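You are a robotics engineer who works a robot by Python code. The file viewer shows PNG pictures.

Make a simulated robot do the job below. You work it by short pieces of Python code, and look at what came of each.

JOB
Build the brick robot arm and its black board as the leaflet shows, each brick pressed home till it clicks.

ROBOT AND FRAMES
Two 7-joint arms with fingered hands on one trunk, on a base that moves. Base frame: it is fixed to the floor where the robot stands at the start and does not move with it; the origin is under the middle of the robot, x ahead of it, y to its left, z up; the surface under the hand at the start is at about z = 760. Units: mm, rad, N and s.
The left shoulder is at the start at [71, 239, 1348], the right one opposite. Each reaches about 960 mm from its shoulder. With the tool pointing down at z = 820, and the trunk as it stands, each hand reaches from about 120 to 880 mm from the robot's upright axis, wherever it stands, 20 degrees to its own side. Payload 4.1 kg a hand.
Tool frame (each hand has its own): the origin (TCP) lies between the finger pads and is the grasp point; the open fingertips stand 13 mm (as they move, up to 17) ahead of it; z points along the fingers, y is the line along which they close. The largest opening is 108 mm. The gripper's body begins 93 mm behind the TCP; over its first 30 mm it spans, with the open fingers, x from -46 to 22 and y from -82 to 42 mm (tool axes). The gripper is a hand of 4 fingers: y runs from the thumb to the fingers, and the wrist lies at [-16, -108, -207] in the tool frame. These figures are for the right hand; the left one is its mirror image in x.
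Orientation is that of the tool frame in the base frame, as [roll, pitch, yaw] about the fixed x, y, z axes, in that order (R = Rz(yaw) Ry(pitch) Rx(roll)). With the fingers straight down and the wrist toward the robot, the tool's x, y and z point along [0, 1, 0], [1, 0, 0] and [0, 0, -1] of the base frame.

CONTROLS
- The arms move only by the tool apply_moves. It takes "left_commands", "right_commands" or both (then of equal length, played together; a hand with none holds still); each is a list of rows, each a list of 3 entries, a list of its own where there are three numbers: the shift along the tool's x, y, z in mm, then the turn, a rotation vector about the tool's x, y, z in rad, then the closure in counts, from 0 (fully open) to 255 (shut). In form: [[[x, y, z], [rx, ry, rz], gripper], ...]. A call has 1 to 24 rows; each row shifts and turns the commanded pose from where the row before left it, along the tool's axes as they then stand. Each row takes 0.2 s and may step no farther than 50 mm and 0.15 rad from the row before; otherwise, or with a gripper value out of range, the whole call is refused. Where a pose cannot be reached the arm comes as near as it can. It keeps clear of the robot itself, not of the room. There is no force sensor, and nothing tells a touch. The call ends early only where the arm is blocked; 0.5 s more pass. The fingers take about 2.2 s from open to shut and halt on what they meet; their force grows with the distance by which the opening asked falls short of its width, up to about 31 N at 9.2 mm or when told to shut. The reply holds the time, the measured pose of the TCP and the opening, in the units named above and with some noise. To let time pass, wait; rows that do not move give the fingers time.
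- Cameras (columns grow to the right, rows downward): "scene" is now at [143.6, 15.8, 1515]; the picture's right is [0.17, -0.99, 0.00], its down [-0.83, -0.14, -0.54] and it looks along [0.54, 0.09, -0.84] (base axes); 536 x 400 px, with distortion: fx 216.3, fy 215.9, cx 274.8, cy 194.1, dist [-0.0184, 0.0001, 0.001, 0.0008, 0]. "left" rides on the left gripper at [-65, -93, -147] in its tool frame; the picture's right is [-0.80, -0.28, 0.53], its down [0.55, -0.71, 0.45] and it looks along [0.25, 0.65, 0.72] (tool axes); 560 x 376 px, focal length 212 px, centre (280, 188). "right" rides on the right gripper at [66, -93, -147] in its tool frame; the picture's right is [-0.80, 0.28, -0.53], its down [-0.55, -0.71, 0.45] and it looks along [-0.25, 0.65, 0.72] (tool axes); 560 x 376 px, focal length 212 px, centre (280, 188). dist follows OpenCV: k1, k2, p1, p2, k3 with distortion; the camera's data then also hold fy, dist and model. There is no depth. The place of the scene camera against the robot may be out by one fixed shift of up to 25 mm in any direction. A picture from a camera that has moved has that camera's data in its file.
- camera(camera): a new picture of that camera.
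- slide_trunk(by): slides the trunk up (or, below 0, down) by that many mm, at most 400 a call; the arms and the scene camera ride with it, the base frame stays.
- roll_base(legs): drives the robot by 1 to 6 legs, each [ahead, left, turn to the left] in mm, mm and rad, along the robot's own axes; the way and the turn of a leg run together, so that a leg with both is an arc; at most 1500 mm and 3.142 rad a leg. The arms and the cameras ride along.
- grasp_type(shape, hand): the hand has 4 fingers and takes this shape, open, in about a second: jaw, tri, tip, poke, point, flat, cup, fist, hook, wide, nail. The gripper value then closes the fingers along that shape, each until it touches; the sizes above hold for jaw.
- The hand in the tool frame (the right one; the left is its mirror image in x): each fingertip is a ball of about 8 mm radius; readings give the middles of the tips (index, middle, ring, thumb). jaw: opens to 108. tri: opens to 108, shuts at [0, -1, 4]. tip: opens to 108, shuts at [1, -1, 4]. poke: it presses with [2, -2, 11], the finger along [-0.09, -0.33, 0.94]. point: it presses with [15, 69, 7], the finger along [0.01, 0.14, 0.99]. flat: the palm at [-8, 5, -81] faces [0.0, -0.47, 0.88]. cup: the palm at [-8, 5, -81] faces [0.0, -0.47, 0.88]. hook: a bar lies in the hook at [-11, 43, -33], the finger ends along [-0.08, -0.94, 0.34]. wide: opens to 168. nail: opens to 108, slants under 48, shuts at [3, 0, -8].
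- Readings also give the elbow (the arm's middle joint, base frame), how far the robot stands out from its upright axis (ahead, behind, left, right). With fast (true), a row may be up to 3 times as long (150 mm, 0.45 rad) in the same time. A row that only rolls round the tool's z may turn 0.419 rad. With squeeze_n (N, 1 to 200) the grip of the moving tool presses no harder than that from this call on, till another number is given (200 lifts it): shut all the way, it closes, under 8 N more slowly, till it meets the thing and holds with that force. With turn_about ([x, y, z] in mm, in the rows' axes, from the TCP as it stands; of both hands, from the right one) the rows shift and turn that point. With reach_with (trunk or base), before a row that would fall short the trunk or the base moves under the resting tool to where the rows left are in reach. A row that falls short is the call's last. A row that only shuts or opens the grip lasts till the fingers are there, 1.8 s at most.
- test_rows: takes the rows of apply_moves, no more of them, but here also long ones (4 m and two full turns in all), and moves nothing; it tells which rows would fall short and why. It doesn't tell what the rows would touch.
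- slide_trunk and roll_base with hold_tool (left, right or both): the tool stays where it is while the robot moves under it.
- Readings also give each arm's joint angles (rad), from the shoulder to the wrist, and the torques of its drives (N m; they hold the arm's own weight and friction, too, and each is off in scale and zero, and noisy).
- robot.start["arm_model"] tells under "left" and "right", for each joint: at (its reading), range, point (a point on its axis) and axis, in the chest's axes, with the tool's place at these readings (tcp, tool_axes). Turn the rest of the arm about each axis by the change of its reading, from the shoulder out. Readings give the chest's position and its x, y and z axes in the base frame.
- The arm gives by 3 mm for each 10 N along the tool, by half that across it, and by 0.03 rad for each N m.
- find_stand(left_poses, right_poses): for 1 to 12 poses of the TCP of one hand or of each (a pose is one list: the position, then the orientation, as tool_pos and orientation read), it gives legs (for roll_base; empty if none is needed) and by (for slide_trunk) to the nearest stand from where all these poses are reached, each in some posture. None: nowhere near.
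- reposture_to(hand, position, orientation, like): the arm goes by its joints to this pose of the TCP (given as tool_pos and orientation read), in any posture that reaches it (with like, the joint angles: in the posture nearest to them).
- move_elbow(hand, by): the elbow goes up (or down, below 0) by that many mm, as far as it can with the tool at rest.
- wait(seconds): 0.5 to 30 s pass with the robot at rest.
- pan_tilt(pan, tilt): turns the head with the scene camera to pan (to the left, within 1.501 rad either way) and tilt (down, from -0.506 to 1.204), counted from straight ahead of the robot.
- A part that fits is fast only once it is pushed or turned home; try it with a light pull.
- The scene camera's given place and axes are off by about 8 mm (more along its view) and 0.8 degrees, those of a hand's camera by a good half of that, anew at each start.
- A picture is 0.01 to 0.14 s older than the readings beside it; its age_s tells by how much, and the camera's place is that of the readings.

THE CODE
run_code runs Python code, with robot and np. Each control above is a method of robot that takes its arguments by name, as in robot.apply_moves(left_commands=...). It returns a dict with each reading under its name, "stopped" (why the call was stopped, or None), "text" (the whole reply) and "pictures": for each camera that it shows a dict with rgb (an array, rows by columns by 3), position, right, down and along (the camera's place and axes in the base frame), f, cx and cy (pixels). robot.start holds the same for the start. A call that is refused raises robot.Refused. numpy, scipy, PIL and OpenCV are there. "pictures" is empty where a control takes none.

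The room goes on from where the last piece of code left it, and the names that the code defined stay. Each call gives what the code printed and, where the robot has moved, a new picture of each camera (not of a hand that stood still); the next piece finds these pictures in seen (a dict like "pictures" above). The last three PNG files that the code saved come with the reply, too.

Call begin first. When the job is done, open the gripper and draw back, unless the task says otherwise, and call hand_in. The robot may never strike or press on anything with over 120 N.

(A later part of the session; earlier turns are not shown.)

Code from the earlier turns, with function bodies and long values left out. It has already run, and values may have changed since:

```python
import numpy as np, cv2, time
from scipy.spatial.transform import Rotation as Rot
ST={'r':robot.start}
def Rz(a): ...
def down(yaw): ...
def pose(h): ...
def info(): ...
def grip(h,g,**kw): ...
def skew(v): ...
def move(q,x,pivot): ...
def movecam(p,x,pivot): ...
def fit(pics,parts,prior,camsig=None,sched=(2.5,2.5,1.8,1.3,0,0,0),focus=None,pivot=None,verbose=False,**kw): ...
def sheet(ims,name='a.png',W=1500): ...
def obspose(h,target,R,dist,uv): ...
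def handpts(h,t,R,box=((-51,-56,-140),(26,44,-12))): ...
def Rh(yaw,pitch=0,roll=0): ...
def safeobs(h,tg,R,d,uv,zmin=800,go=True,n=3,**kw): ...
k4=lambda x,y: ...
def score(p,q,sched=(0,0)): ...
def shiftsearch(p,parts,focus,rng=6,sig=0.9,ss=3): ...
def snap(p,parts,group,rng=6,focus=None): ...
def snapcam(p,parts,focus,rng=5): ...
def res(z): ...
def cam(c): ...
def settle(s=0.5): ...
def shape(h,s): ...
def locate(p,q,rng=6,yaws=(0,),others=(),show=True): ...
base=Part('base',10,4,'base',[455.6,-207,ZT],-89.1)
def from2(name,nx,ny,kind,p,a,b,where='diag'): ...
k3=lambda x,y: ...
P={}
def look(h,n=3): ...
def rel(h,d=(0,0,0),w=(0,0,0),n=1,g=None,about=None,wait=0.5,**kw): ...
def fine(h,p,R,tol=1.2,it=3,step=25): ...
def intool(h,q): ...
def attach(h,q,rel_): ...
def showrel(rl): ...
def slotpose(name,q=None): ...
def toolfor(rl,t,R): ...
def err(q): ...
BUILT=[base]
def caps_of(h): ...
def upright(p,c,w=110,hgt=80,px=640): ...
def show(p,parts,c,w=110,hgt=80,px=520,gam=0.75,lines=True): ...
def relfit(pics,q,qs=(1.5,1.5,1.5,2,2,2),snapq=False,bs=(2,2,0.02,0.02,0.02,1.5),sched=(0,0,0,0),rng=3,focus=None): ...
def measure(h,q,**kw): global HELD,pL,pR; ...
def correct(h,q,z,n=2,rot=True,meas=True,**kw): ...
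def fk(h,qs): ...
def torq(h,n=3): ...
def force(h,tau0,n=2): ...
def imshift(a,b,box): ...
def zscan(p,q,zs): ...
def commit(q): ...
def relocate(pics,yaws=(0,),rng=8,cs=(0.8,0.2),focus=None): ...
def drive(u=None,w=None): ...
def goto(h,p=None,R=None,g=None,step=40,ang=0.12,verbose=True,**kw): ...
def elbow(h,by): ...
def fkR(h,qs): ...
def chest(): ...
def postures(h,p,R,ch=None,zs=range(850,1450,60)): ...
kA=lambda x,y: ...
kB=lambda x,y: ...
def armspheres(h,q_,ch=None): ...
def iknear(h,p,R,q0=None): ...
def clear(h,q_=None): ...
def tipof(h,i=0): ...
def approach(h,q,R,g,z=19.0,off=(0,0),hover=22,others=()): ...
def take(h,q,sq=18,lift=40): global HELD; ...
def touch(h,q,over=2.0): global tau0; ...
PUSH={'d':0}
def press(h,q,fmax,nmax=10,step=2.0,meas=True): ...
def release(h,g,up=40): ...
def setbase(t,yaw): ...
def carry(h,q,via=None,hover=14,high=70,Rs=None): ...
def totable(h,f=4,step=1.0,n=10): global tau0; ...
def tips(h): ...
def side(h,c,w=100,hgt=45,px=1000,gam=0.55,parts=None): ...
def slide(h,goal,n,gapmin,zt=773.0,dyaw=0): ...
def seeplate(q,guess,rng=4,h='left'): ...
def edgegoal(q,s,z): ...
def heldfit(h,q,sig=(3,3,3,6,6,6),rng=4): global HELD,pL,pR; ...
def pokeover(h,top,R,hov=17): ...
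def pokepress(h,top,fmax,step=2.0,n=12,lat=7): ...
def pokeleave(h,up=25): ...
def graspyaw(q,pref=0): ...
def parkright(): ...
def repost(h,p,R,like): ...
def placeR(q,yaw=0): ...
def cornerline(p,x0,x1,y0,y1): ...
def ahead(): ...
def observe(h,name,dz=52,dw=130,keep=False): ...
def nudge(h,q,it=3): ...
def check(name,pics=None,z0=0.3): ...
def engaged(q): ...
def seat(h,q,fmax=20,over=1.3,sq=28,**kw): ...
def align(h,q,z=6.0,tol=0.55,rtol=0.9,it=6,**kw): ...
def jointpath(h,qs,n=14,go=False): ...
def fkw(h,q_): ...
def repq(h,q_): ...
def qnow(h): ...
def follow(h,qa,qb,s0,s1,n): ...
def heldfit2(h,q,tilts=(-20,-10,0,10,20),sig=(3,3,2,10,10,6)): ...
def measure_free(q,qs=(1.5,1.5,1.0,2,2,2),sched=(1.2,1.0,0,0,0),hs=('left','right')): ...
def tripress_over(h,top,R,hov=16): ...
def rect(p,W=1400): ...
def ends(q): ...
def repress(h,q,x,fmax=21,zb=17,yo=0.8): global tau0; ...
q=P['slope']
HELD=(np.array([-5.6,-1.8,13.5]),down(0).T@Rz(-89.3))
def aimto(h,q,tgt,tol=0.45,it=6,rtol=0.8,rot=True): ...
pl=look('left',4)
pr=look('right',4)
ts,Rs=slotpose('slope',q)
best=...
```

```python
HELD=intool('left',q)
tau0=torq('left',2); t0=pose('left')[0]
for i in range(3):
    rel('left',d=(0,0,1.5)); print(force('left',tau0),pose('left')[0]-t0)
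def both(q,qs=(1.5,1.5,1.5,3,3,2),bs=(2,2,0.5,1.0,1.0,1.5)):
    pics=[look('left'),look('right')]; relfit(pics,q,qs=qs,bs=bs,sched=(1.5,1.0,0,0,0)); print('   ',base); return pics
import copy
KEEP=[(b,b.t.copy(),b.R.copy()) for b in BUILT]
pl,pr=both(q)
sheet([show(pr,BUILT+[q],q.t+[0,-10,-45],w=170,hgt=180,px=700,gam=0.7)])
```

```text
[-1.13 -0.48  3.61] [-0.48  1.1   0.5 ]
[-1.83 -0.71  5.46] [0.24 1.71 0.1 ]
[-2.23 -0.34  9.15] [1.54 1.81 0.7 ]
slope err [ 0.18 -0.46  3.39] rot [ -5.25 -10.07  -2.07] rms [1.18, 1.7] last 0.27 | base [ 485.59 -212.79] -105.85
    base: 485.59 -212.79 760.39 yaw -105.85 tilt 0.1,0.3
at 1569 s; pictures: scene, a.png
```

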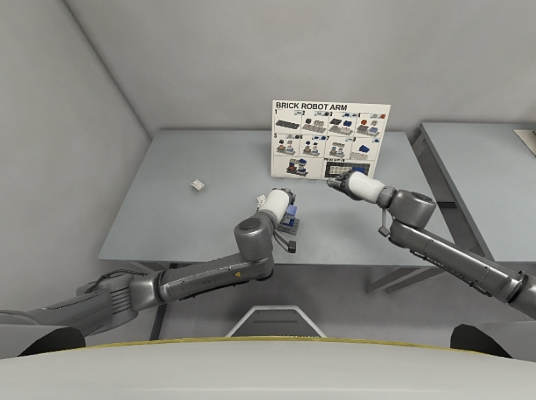

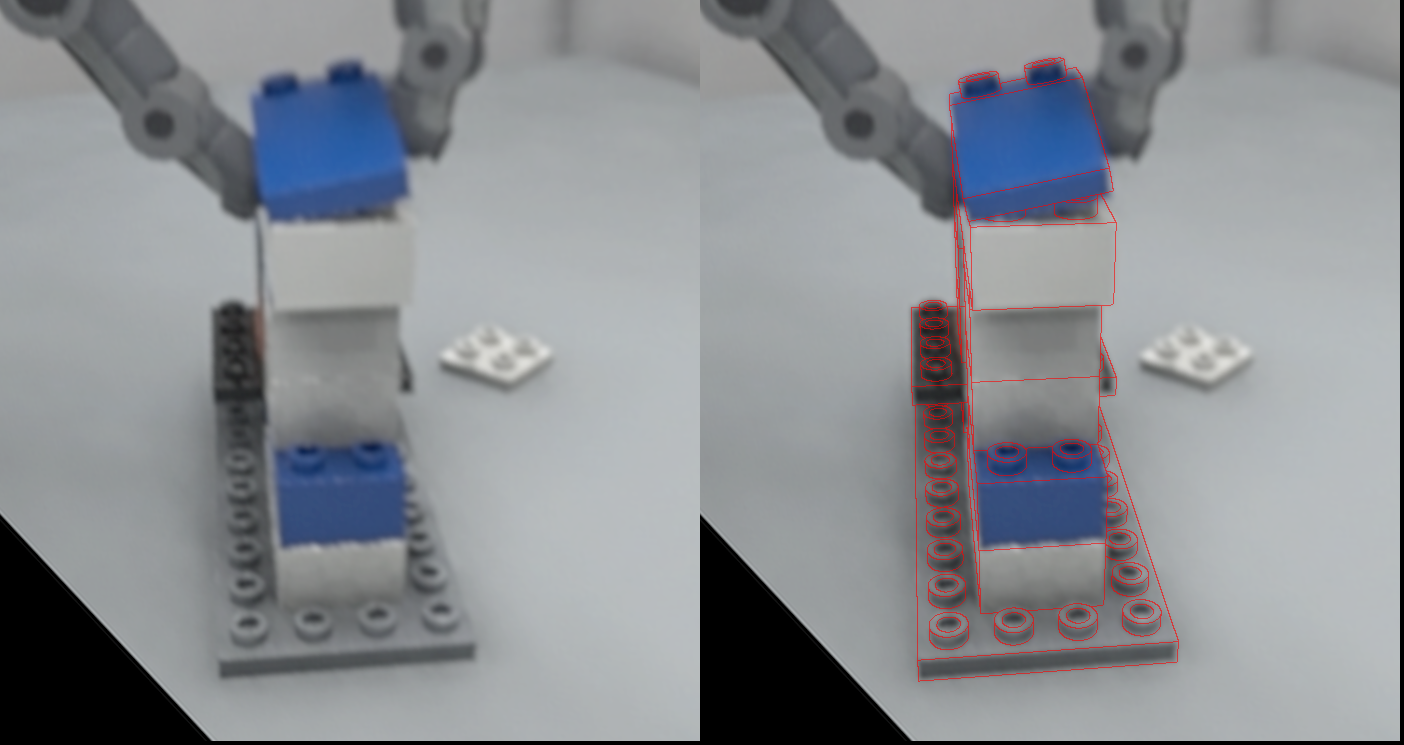

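```python
def rollstep(deg,dz=0):
    ts,Rs=slotpose('slope',q); hinge=ts+Rs@[0,-16,0]
    rl=intool('left',q)
    rel('left',d=(0,0,dz),w=-deg*Rs[:,0],about=hinge,n=2)
    move(q,np.r_[0,0,0,-np.radians(deg*0.6)*Rs[:,0]],hinge)
    pics=both(q); print('   F',force('left',tau0),'hand',Rot.from_matrix(pose('left')[1]@down(0).T).as_euler('xyz',degrees=True)); return pics
for i in range(2): pl,pr=rollstep(3)
sheet([show(pr,BUILT+[q],q.t+[0,-10,-45],w=170,hgt=180,px=700,gam=0.7)])
```

```text
slope err [-0.04 -0.55  3.34] rot [-5.07 -9.46 -1.97] rms [1.29, 1.8] last 0.11 | base [ 486.52 -212.67] -105.95
    base: 486.52 -212.67 760.18 yaw -105.95 tilt 0.1,0.2
   F [-1.6  -0.21  7.28] hand [ -2.91 -19.03 -18.24]
slope err [ 0.01 -0.39  2.79] rot [-4.27 -6.21 -0.43] rms [1.21, 1.75] last 0.06 | base [ 486.63 -212.54] -106.18
    base: 486.63 -212.54 760.19 yaw -106.18 tilt 0.1,0.3
   F [-3.64 -1.21  8.94] hand [ -3.16 -15.77 -18.16]
at 1574 s; pictures: scene, left, a.png
```

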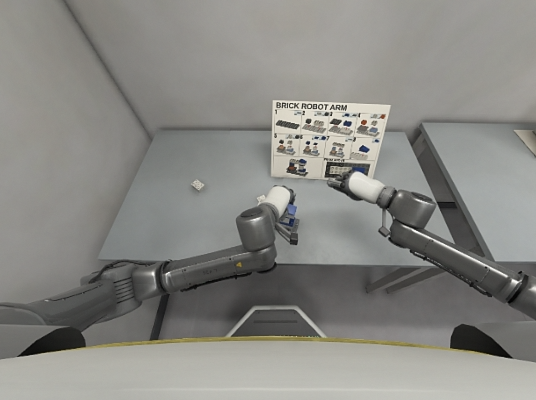

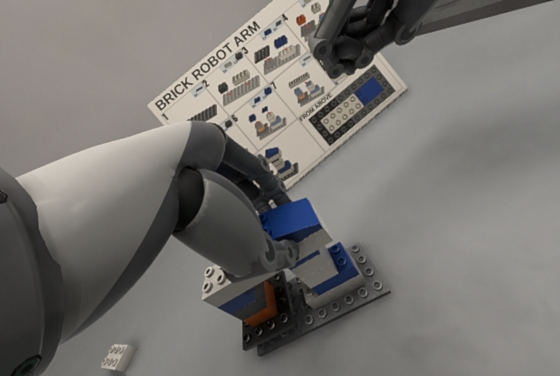

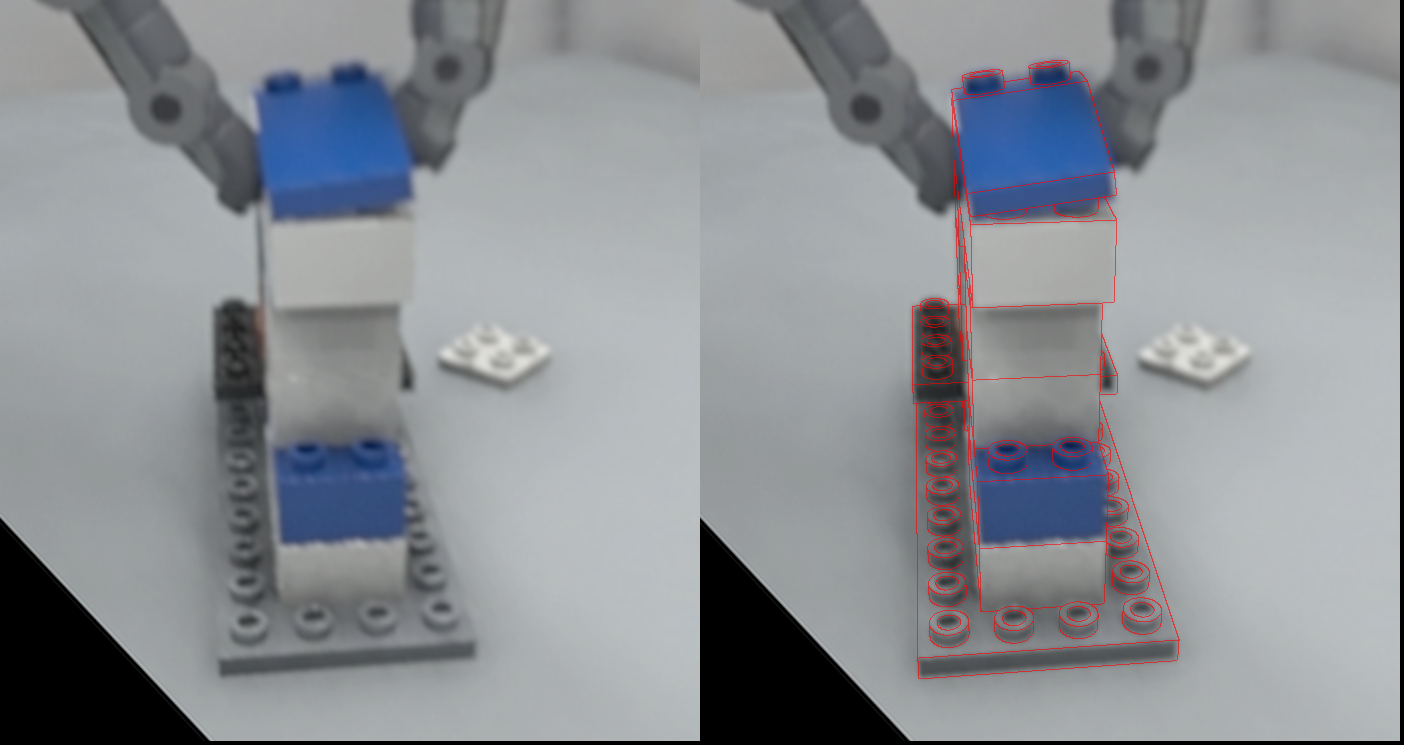

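```python
for i in range(3):
    pl,pr=rollstep(3,dz=-1.5)
    if abs(np.degrees(np.arccos(base.R[2,2])))>1.5: break
sheet([show(pr,BUILT+[q],q.t+[0,-10,-45],w=170,hgt=180,px=700,gam=0.7)])
```

```text
slope err [ 0.07 -0.46  2.42] rot [-3.97 -4.49 -0.24] rms [1.3, 1.66] last 0.05 | base [ 487.36 -212.35] -106.29
    base: 487.36 -212.35 760.02 yaw -106.29 tilt 0.1,0.3
   F [-0.19 -0.78  6.22] hand [ -3.41 -12.96 -17.91]
slope err [ 0.45 -0.23  1.4 ] rot [-4.25 -0.86 -0.39] rms [1.34, 1.87] last 0.35 | base [ 487.57 -212.42] -106.38
    base: 487.57 -212.42 759.94 yaw -106.38 tilt 0.1,0.2
   F [-1.63 -3.51  4.16] hand [ -3.14  -9.87 -17.91]
slope err [ 0.14 -0.48  1.09] rot [-4.16  0.79 -0.09] rms [1.37, 1.82] last 0.11 | base [ 487.49 -212.49] -106.38
    base: 487.49 -212.49 759.99 yaw -106.38 tilt 0.1,0.3
   F [ 0.58 -2.48  3.56] hand [ -3.29  -6.78 -18.12]
at 1581 s; pictures: scene, left, a.png
```

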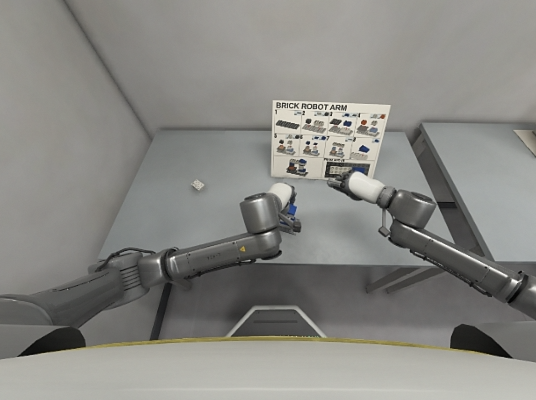

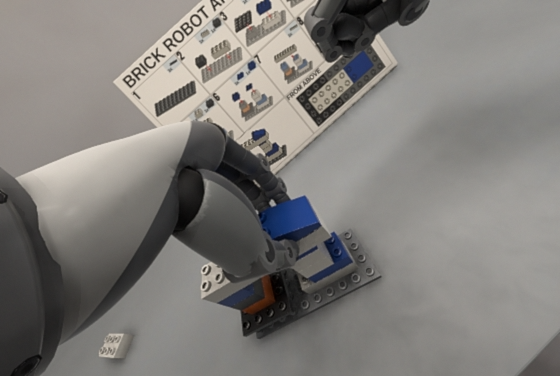

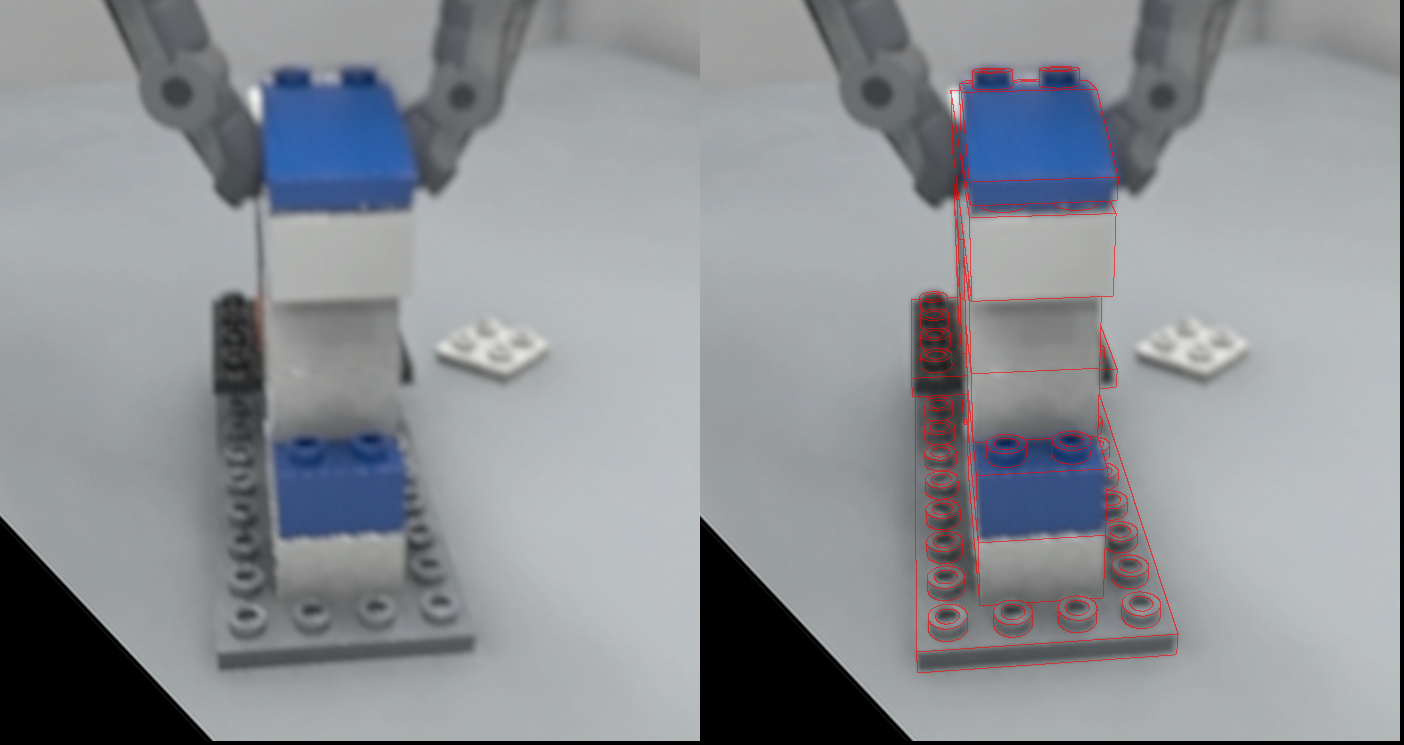

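```python
def pitchstep(deg,dz=0):
    ts,Rs=slotpose('slope',q); hinge=ts+Rs@[-24,0,0]
    rel('left',d=(0,0,dz),w=deg*Rs[:,1],about=hinge,n=2)
    move(q,np.r_[0,0,0,np.radians(deg*0.4)*Rs[:,1]],hinge)
    pics=both(q); print('   F',force('left',tau0),'hand',Rot.from_matrix(pose('left')[1]@down(0).T).as_euler('xyz',degrees=True)); return pics
for i in range(2): pl,pr=pitchstep(2.2,dz=-1.5)
print(intool('left',q)[0])
sheet([show(pl,BUILT+[q],q.t+[0,0,-0],w=90,hgt=70,px=700,gam=0.6),show(pr,BUILT+[q],q.t+[0,-10,-0],w=80,hgt=62,px=700,gam=0.7)])
```

```text
slope err [ 0.2  -0.3   0.98] rot [-3.98  0.71  0.1 ] rms [1.41, 1.82] last 0.27 | base [ 487.51 -212.55] -106.38
    base: 487.51 -212.55 760.01 yaw -106.38 tilt 0.1,0.3
   F [-1.4  -1.6   1.68] hand [ -1.5   -6.79 -18.21]
slope err [-0.06 -0.55  1.05] rot [-3.64  0.95  0.25] rms [1.4, 1.65] last 0.18 | base [ 487.97 -212.54] -106.5
    base: 487.97 -212.54 759.88 yaw -106.50 tilt 0.0,0.3
   F [-0.44 -3.05  0.89] hand [  1.15  -7.02 -18.36]
[-7.61  0.6   1.98]
at 1586 s; pictures: scene, left, a.png
```

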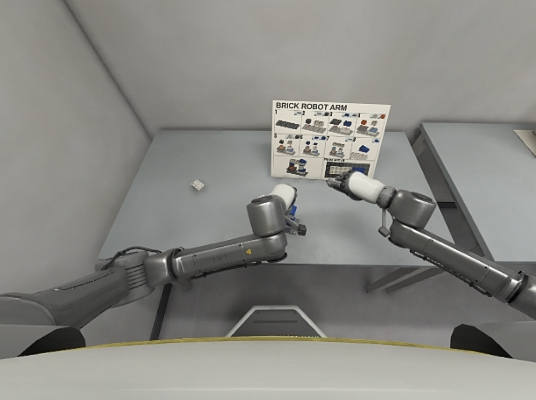

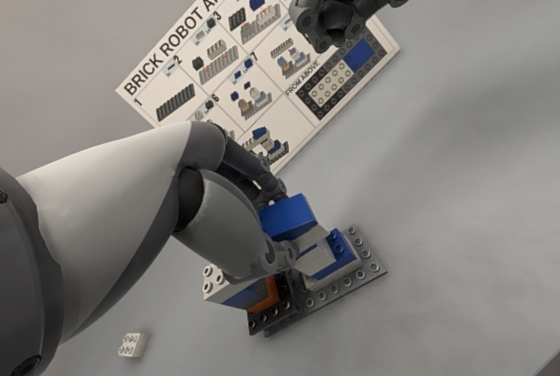

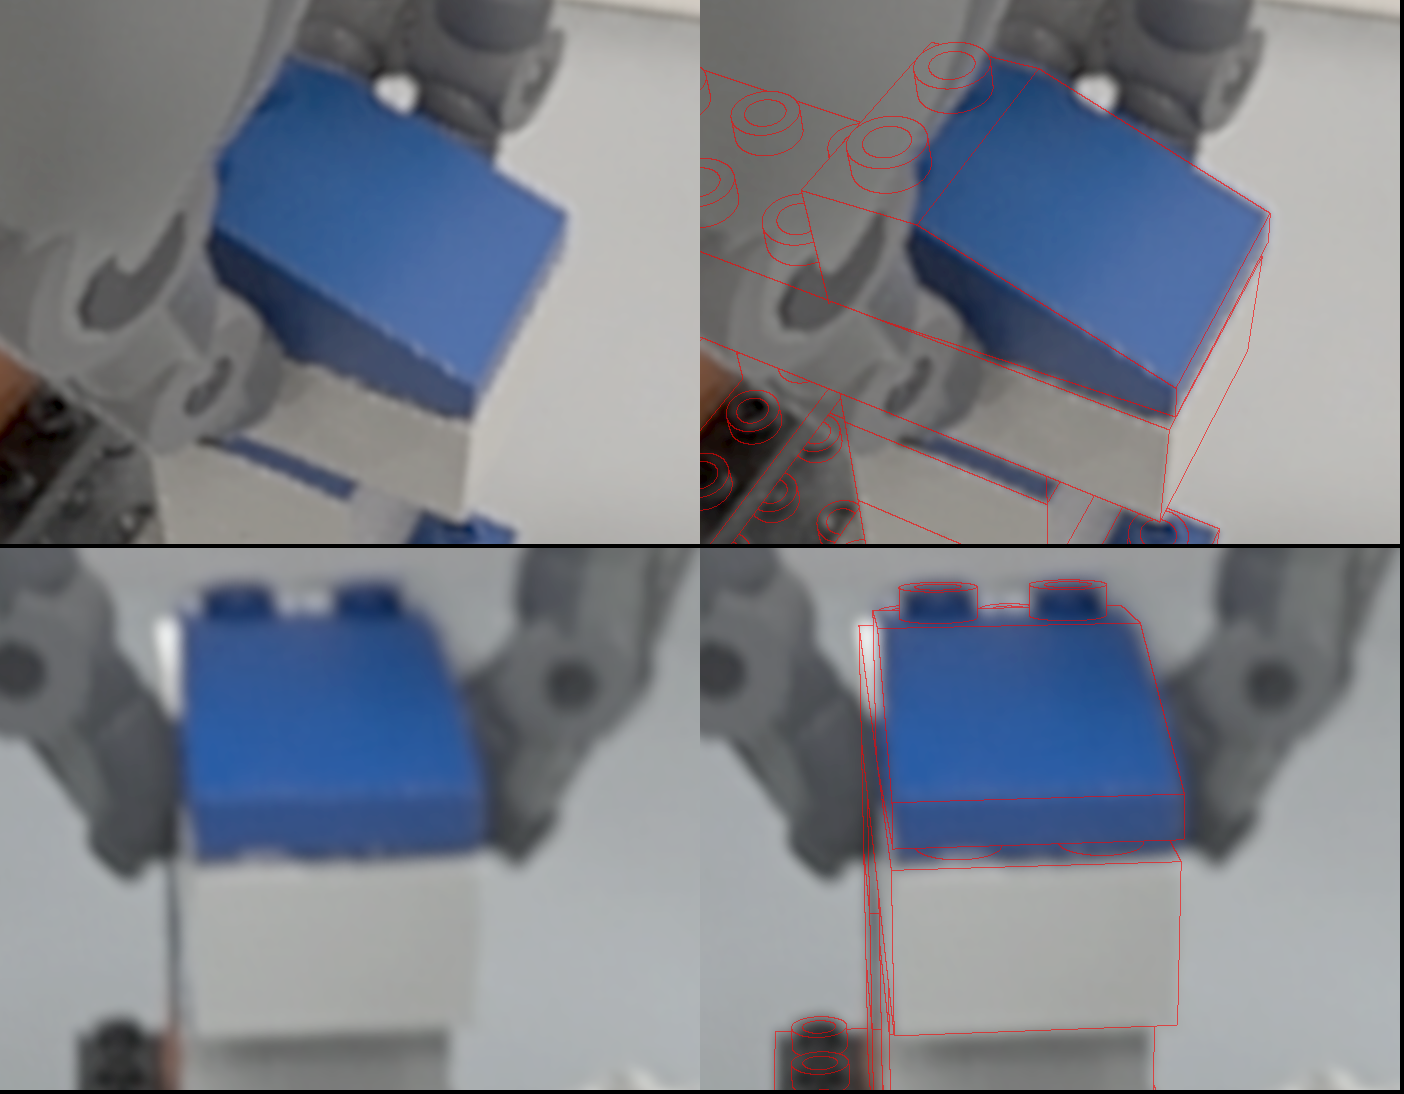

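```python
t0=pose('left')[0]; Fp=force('left',tau0)
for i in range(7):
    rel('left',d=(0,0,1.3)); F=force('left',tau0); dz=pose('left')[0]-t0; print(F,dz)
    if F[2]>10.5 or dz[2]>3.2: break
grip('left',140); settle(0.5); print(force('left',tau0),pose('left')[0]-t0)
rel('left',d=(0,0,45),n=5)
t,R=pose('left'); goto('left',t+[0,0,5],down(base.yaw+90),step=20,ang=0.06); settle()
base_R=Rz(base.yaw); setbase(np.r_[base.t[:2],760.3],base.yaw)
pl=look('left'); pr=look('right'); relocate([pl,pr],yaws=(-2,0,2),rng=6)
q.t,q.R=slotpose('slope',q)
for p in (pl,pr): snapcam(p,BUILT+[q],[b.name for b in BUILT],3)
sheet([show(pl,BUILT+[q],q.t+[0,0,-0],w=90,hgt=70,px=700,gam=0.6),show(pr,BUILT+[q],q.t+[0,-10,-0],w=80,hgt=62,px=700,gam=0.7)])
```

```text
[-0.41 -2.26  4.4 ] [0.13 0.06 0.  ]
[ 0.99 -4.2   4.06] [ 0.38 -0.12  0.  ]
[-0.08 -2.71  7.34] [ 0.13  0.06 -0.1 ]
[-0.62 -1.88  9.77] [0.06 0.19 0.  ]
[-1.2  -1.53 13.69] [-0.23  0.6   0.5 ]
[-1.17 -2.59 18.73] [-0.89  0.82 -3.2 ]
left at [ 478.02 -241.64  919.4 ] err [ 0.43  1.96 -0.4 ] rot [ 1. -1. -5.] gap 47.3
score 0.51 0 [-0.5   0.56  0.  ] base: 489.75 -212.14 760.30 yaw -106.48 tilt -0.0,0.0 [2.4, 1.9] 0.04
at 1605 s; pictures: scene, left, a.png
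```

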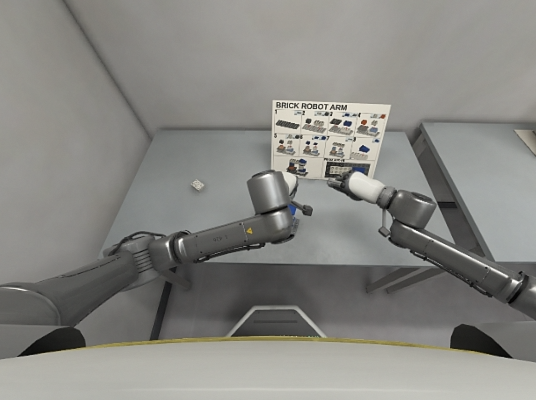

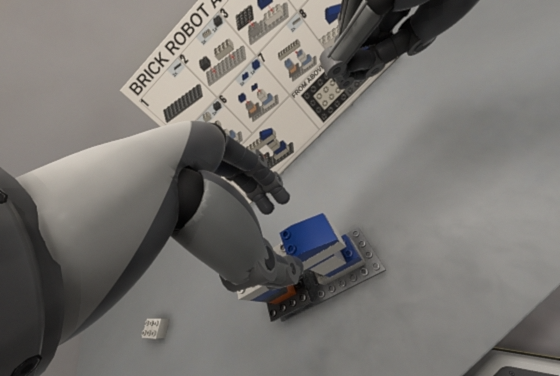

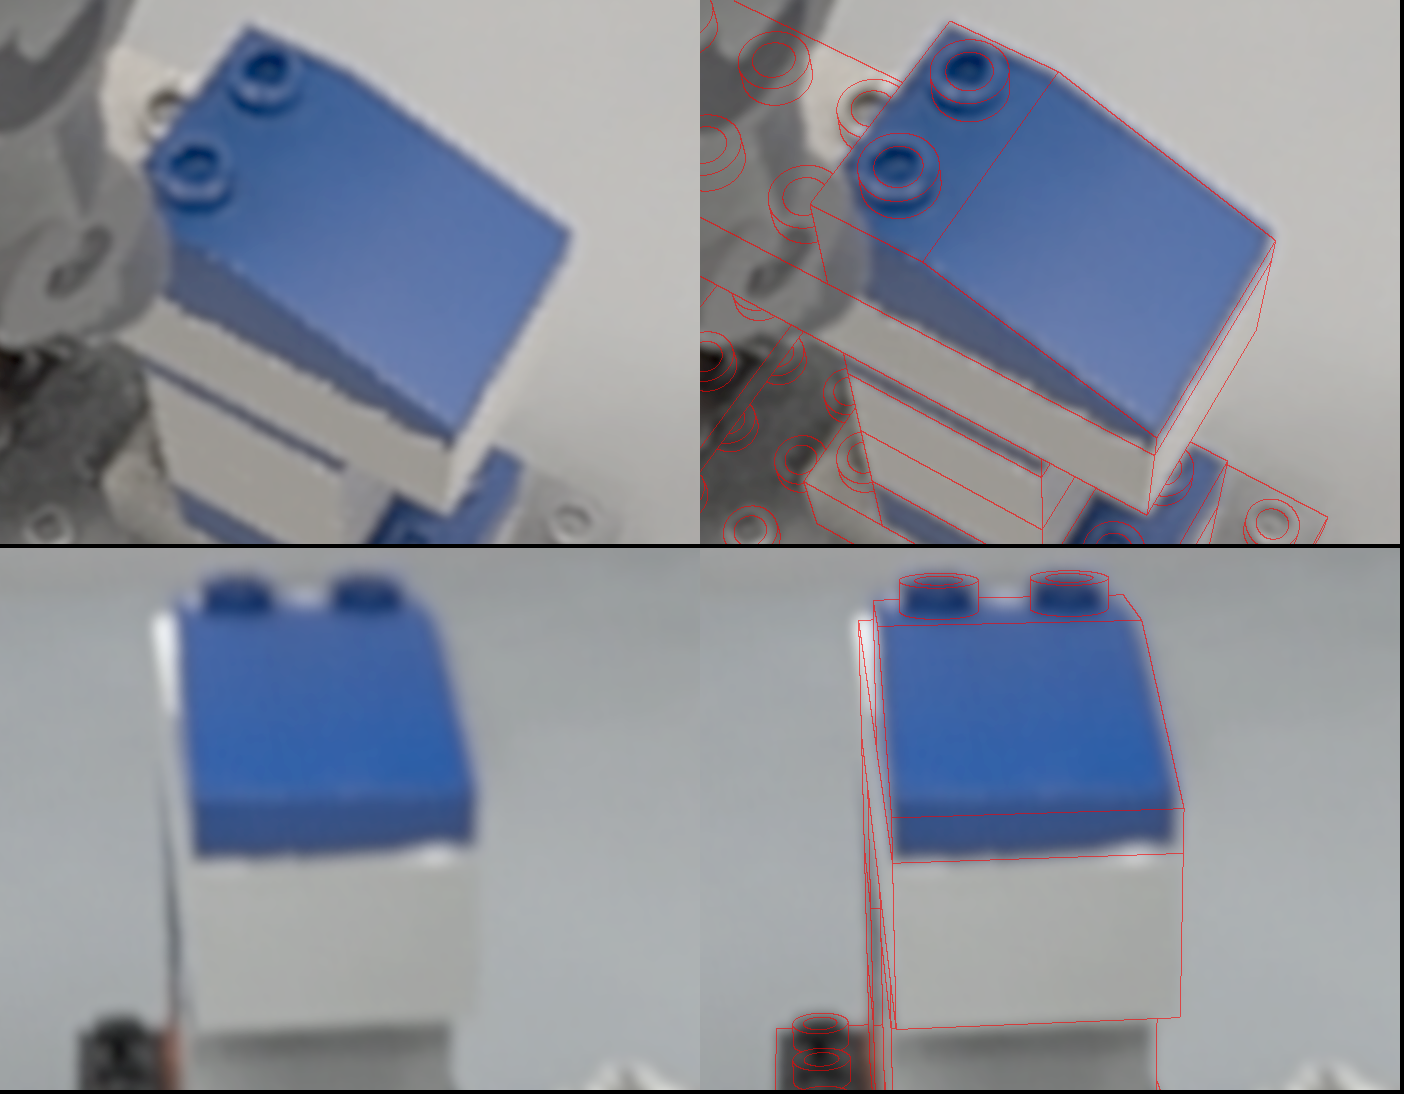

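```python
commit(q); print([b.name for b in BUILT])
pl,pr=repress('left',q,-2,fmax=21,zb=13.8,yo=0.5)
for p in (pl,pr): snapcam(p,BUILT,[b.name for b in BUILT],3)
sheet([show(pl,BUILT,q.t+[0,0,-0],w=90,hgt=70,px=700,gam=0.6),show(pr,BUILT,q.t+[0,-10,-0],w=80,hgt=62,px=700,gam=0.7)])
```

```text
['base', 'dark1', 'w24', 'b23', 'blkpl', 'orange', 'w22a', 'dark2', 'w22b', 'b22', 'bluepl', 'w28', 'slope']
left fine 1 err [1.12 1.08 0.29] [-0.16  0.08  0.21]
left fine 3 err [ 1.22  1.37 -0.71] [0.37 0.23 0.26]
22.8 [-0.54  0.22  0.71]
0 F [-0.67 -0.39 -3.12] dz 0.2 22.3 [4.0, 4.1, 2.2]
1 F [ 0.15 -0.58 -6.2 ] dz 0.1 22.3 [4.0, 4.1, 2.2]
2 F [  1.42  -1.89 -12.79] dz -1.2 22.8 [4.0, 4.1, 2.2]
3 F [ -1.17  -2.36 -16.6 ] dz -1.6 22.9 [4.0, 4.1, 2.2]
4 F [ -0.96  -2.88 -19.05] dz -1.4 22.7 [3.6, 4.1, 2.2]
5 F [ -0.28  -1.67 -23.33] dz -1.7 22.8 [3.6, 3.9, 2.2]
unload [-1.64  0.98 -8.85]
unload [ 0.3  -0.96 -4.8 ]
unload [-1.05  0.99 -2.35]
unload [-0.3   0.31  0.6 ]
gap 42.8
score 0.71 0 [-0.74 -0.52  0.  ] base: 490.62 -212.44 760.30 yaw -106.76 tilt -0.0,0.0 [1.83, 1.78] 0.02
at 1640 s; pictures: scene, left, a.png
```

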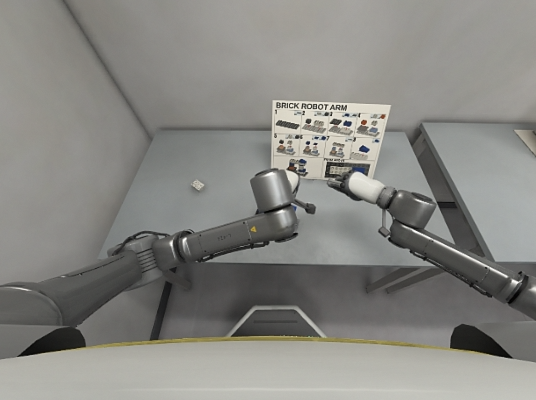

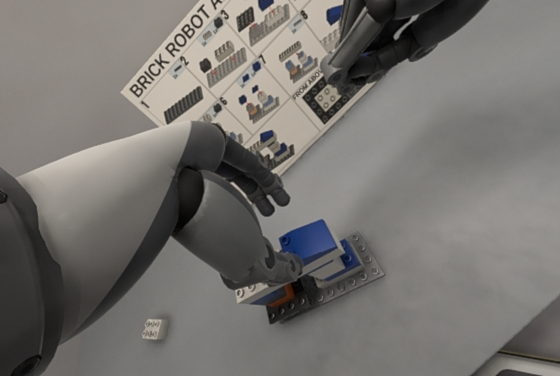

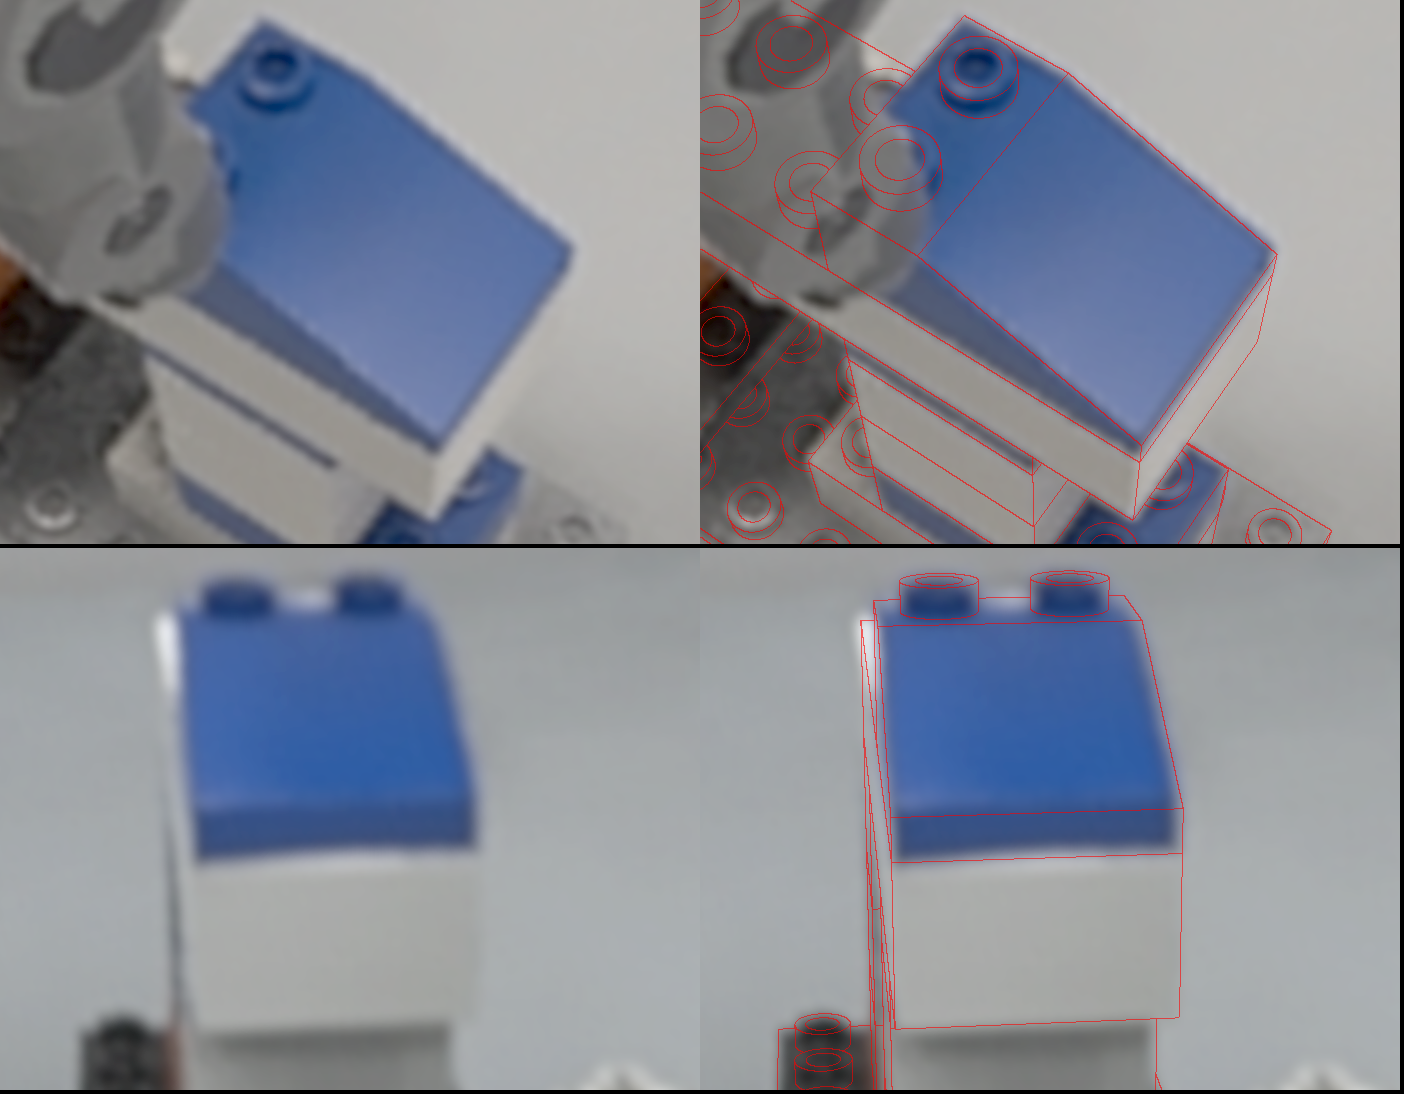

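```python
w=P['w28']; R=down(base.yaw+90); gp=w.t+w.R@[-3,0,0]+R@[0,0.3,0]
grip('left',135,squeeze_n=20)
fine('left',gp+[0,0,58],R,tol=1.5,step=15,it=1); fine('left',gp+[0,0,38],R,tol=1.2,step=12,it=2); fine('left',gp+[0,0,15.5],R,tol=1.0,step=10)
grip('left',255,squeeze_n=7); settle(0.5); grip('left',255,squeeze_n=24); settle(0.5); print(ST['r']['left_finger_gap'])
pr0=look('right',4); tau0=torq('left',2); t0=pose('left')[0]
rel('left',d=(0,0,7),n=4); print(force('left',tau0),pose('left')[0]-t0)
pr1=look('right',4); info()
sheet([show(p,BUILT,base.t+[0,-20,62],w=150,hgt=190,px=560,gam=0.7,lines=False) for p in (pr0,pr1)])
```

```text
left fine 1 err [2.12 1.09 1.4 ] [-0.03  0.1   0.03]
left fine 2 err [ 0.32  0.42 -1.6 ] [-0.12  0.    0.2 ]
left fine 2 err [ 0.45 -0.15 -0.8 ] [ 0.18 -0.39  0.08]
24.0
[ 0.22 -0.18  0.04] [0.03 0.73 7.7 ]
base [  -0.15 -217.6     0.  ] 1.365973475421825 chest [  -0.18 -213.49 1338.9 ] t 1653.9
left [ 492.29 -209.06  871.9 ] rpy [  0.23  -0.38 -16.67] elb [ 235.66  133.41 1013.6 ] q [0.422, 0.365, -1.124, 1.963, -0.012, -1.408, 1.007] tri 23.7
right [ 545.24 -401.43  910.3 ] rpy [-25.23 -35.38  70.5 ] elb [ 129.7  -738.31 1089.2 ] q [0.077, 0.92, -0.764, 1.82, -0.211, 0.155, 0.525] fist 0.0
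at 1654 s; pictures: scene, left, a.png
```

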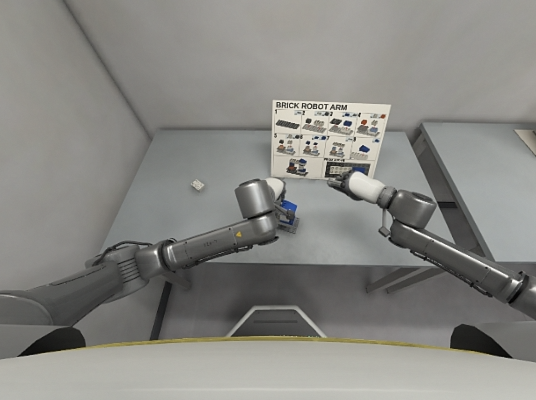

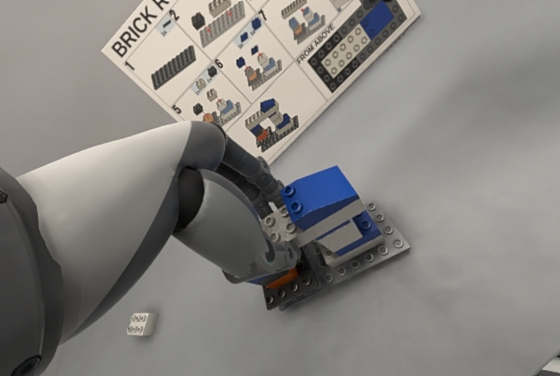

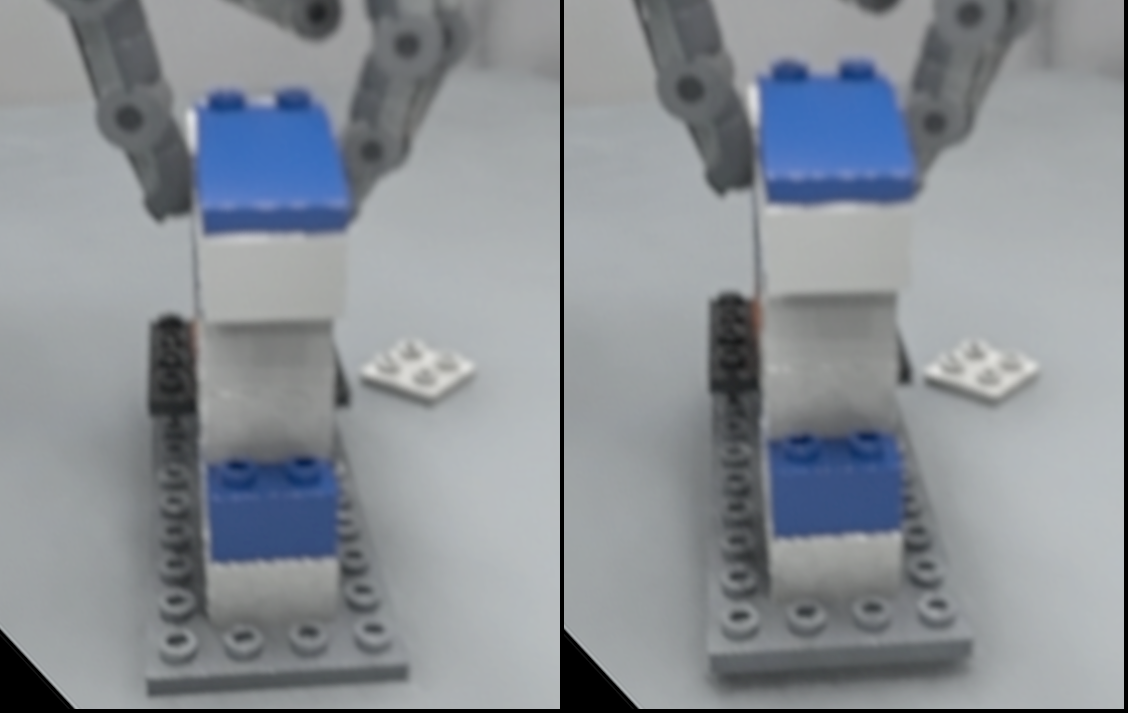

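```python
c=base.t+[0,0,7.5]; d=np.array([455.6,-207,0])-np.r_[base.t[:2],0]; dy=-89.5-base.yaw
rel('left',d=d,w=(0,0,dy),about=c,n=14); t1,R1=pose('left'); print(t1-t0, Rot.from_matrix(R1@down(0).T).as_euler('xyz',degrees=True))
tau0=torq('left',2)
rel('left',d=(0,0,-(t1[2]-t0[2])+2.5),n=3); print(force('left',tau0),pose('left')[0][2]-t0[2])
for i in range(6):
    rel('left',d=(0,0,-1.2)); F=force('left',tau0); print(F,pose('left')[0][2]-t0[2])
    if F[2]<-3: break
setbase(np.array([455.6,-207,760.3]),-89.5)
pr=look('right',3); sheet([show(pr,BUILT,base.t+[0,-20,62],w=170,hgt=190,px=600,gam=0.7)])
```

```text
[-34.85   7.96   6.3 ] [ 0.17 -0.21  0.35]
[-0.02 -0.11  0.35] 2.2999999999999545
[ 0.35 -0.22 -0.1 ] 2.5
[ 0.31 -0.08  0.06] 0.39999999999997726
[-0.06 -0.28  0.18] 0.39999999999997726
[ 0.94 -0.86 -4.2 ] -0.6000000000000227
at 1670 s; pictures: scene, left, a.png
```

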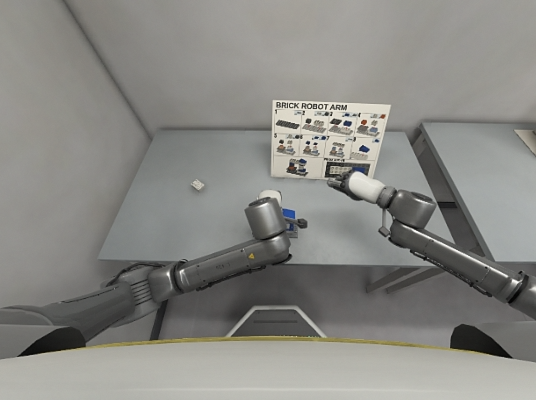

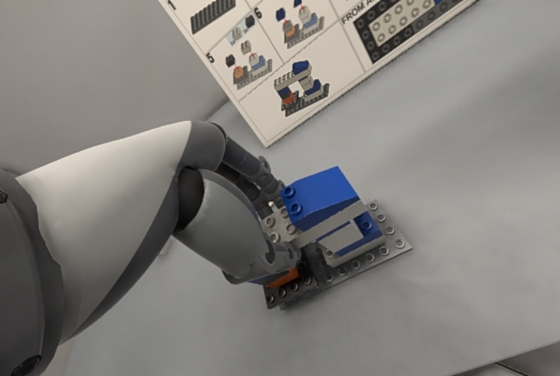

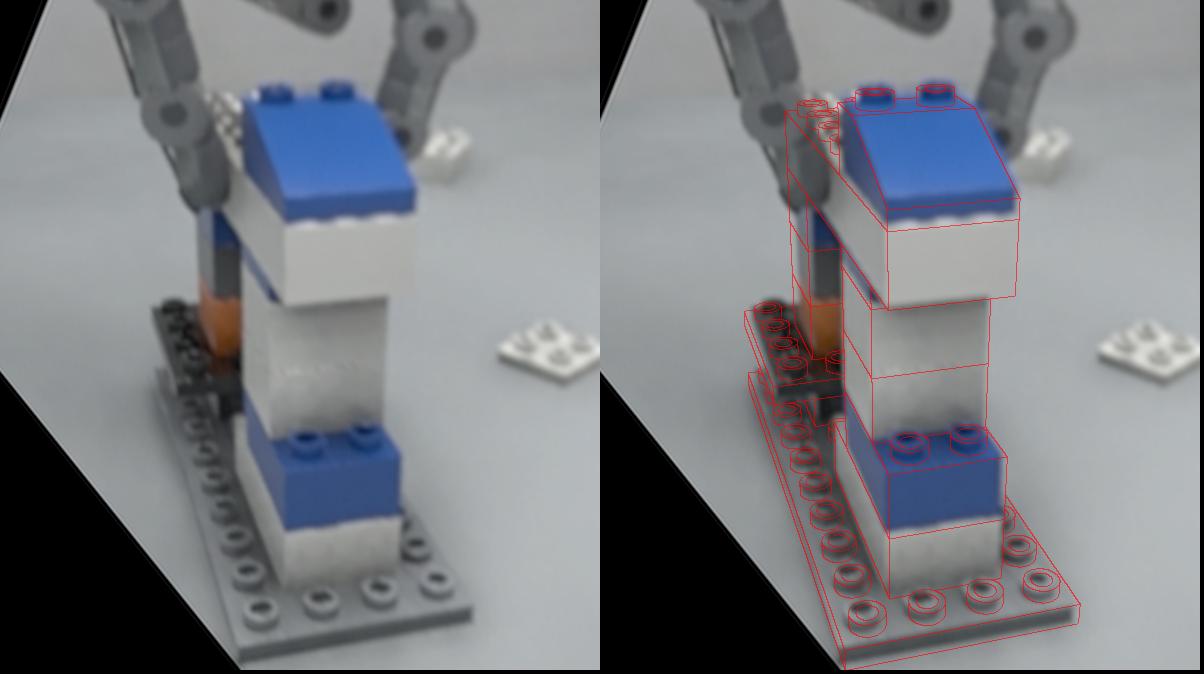

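```python
PUSH['d']=0; grip('left',255,squeeze_n=28)
press('left',P['w28'],23,meas=False)
release('left',140,up=60)
pl=look('left'); pr=look('right'); relocate([pl,pr],yaws=(-2,0,2),rng=8); info()
sheet([show(pl,BUILT,base.t+[0,0,65],w=220,hgt=170,px=700,gam=0.6),show(pr,BUILT,base.t+[0,-20,62],w=190,hgt=190,px=700,gam=0.7)])
```

```text
0 F [-0.7   0.43 -7.03] dz -0.2 23.1 [4.1, 3.7, 3.6]
1 F [ -1.08  -1.24 -11.48] dz -0.3 23.9 [4.1, 3.6, 3.6]
2 F [  0.82   0.38 -14.98] dz 0.6 23.8 [4.1, 3.3, 3.6]
3 F [  0.16  -0.72 -19.75] dz 0.2 23.8 [3.7, 3.3, 3.6]
4 F [ -0.17  -0.67 -22.23] dz 0.1 23.8 [3.7, 3.3, 3.6]
5 F [  0.28  -1.76 -26.5 ] dz -0.6 24.2 [3.7, 3.3, 3.6]
unload [  1.01   0.36 -11.29]
unload [ 0.31  0.79 -5.54]
unload [ 0.43 -0.12 -1.19]
gap 50.0
score 0.63 -2 [2.06 0.29 0.  ] base: 457.33 -207.82 760.30 yaw -91.02 tilt -0.0,0.0 [2.96, 1.8] 0.01
base [  -0.15 -217.6     0.  ] 1.365973475421825 chest [   0.1  -213.27 1338.1 ] t 1693.4
left [ 456.19 -202.69  923.9 ] rpy [ 0.17 -0.21  0.35] elb [212.26  90.85 989.8 ] q [0.363, 0.25, -1.1, 2.1, -0.18, -1.773, 1.154] tri 50.0
right [ 544.96 -402.61  911.8 ] rpy [-25.22 -35.33  70.41] elb [ 129.87 -736.79 1089.5 ] q [0.077, 0.918, -0.766, 1.82, -0.211, 0.155, 0.525] fist 0.0
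at 1693 s; pictures: scene, left, a.png
```

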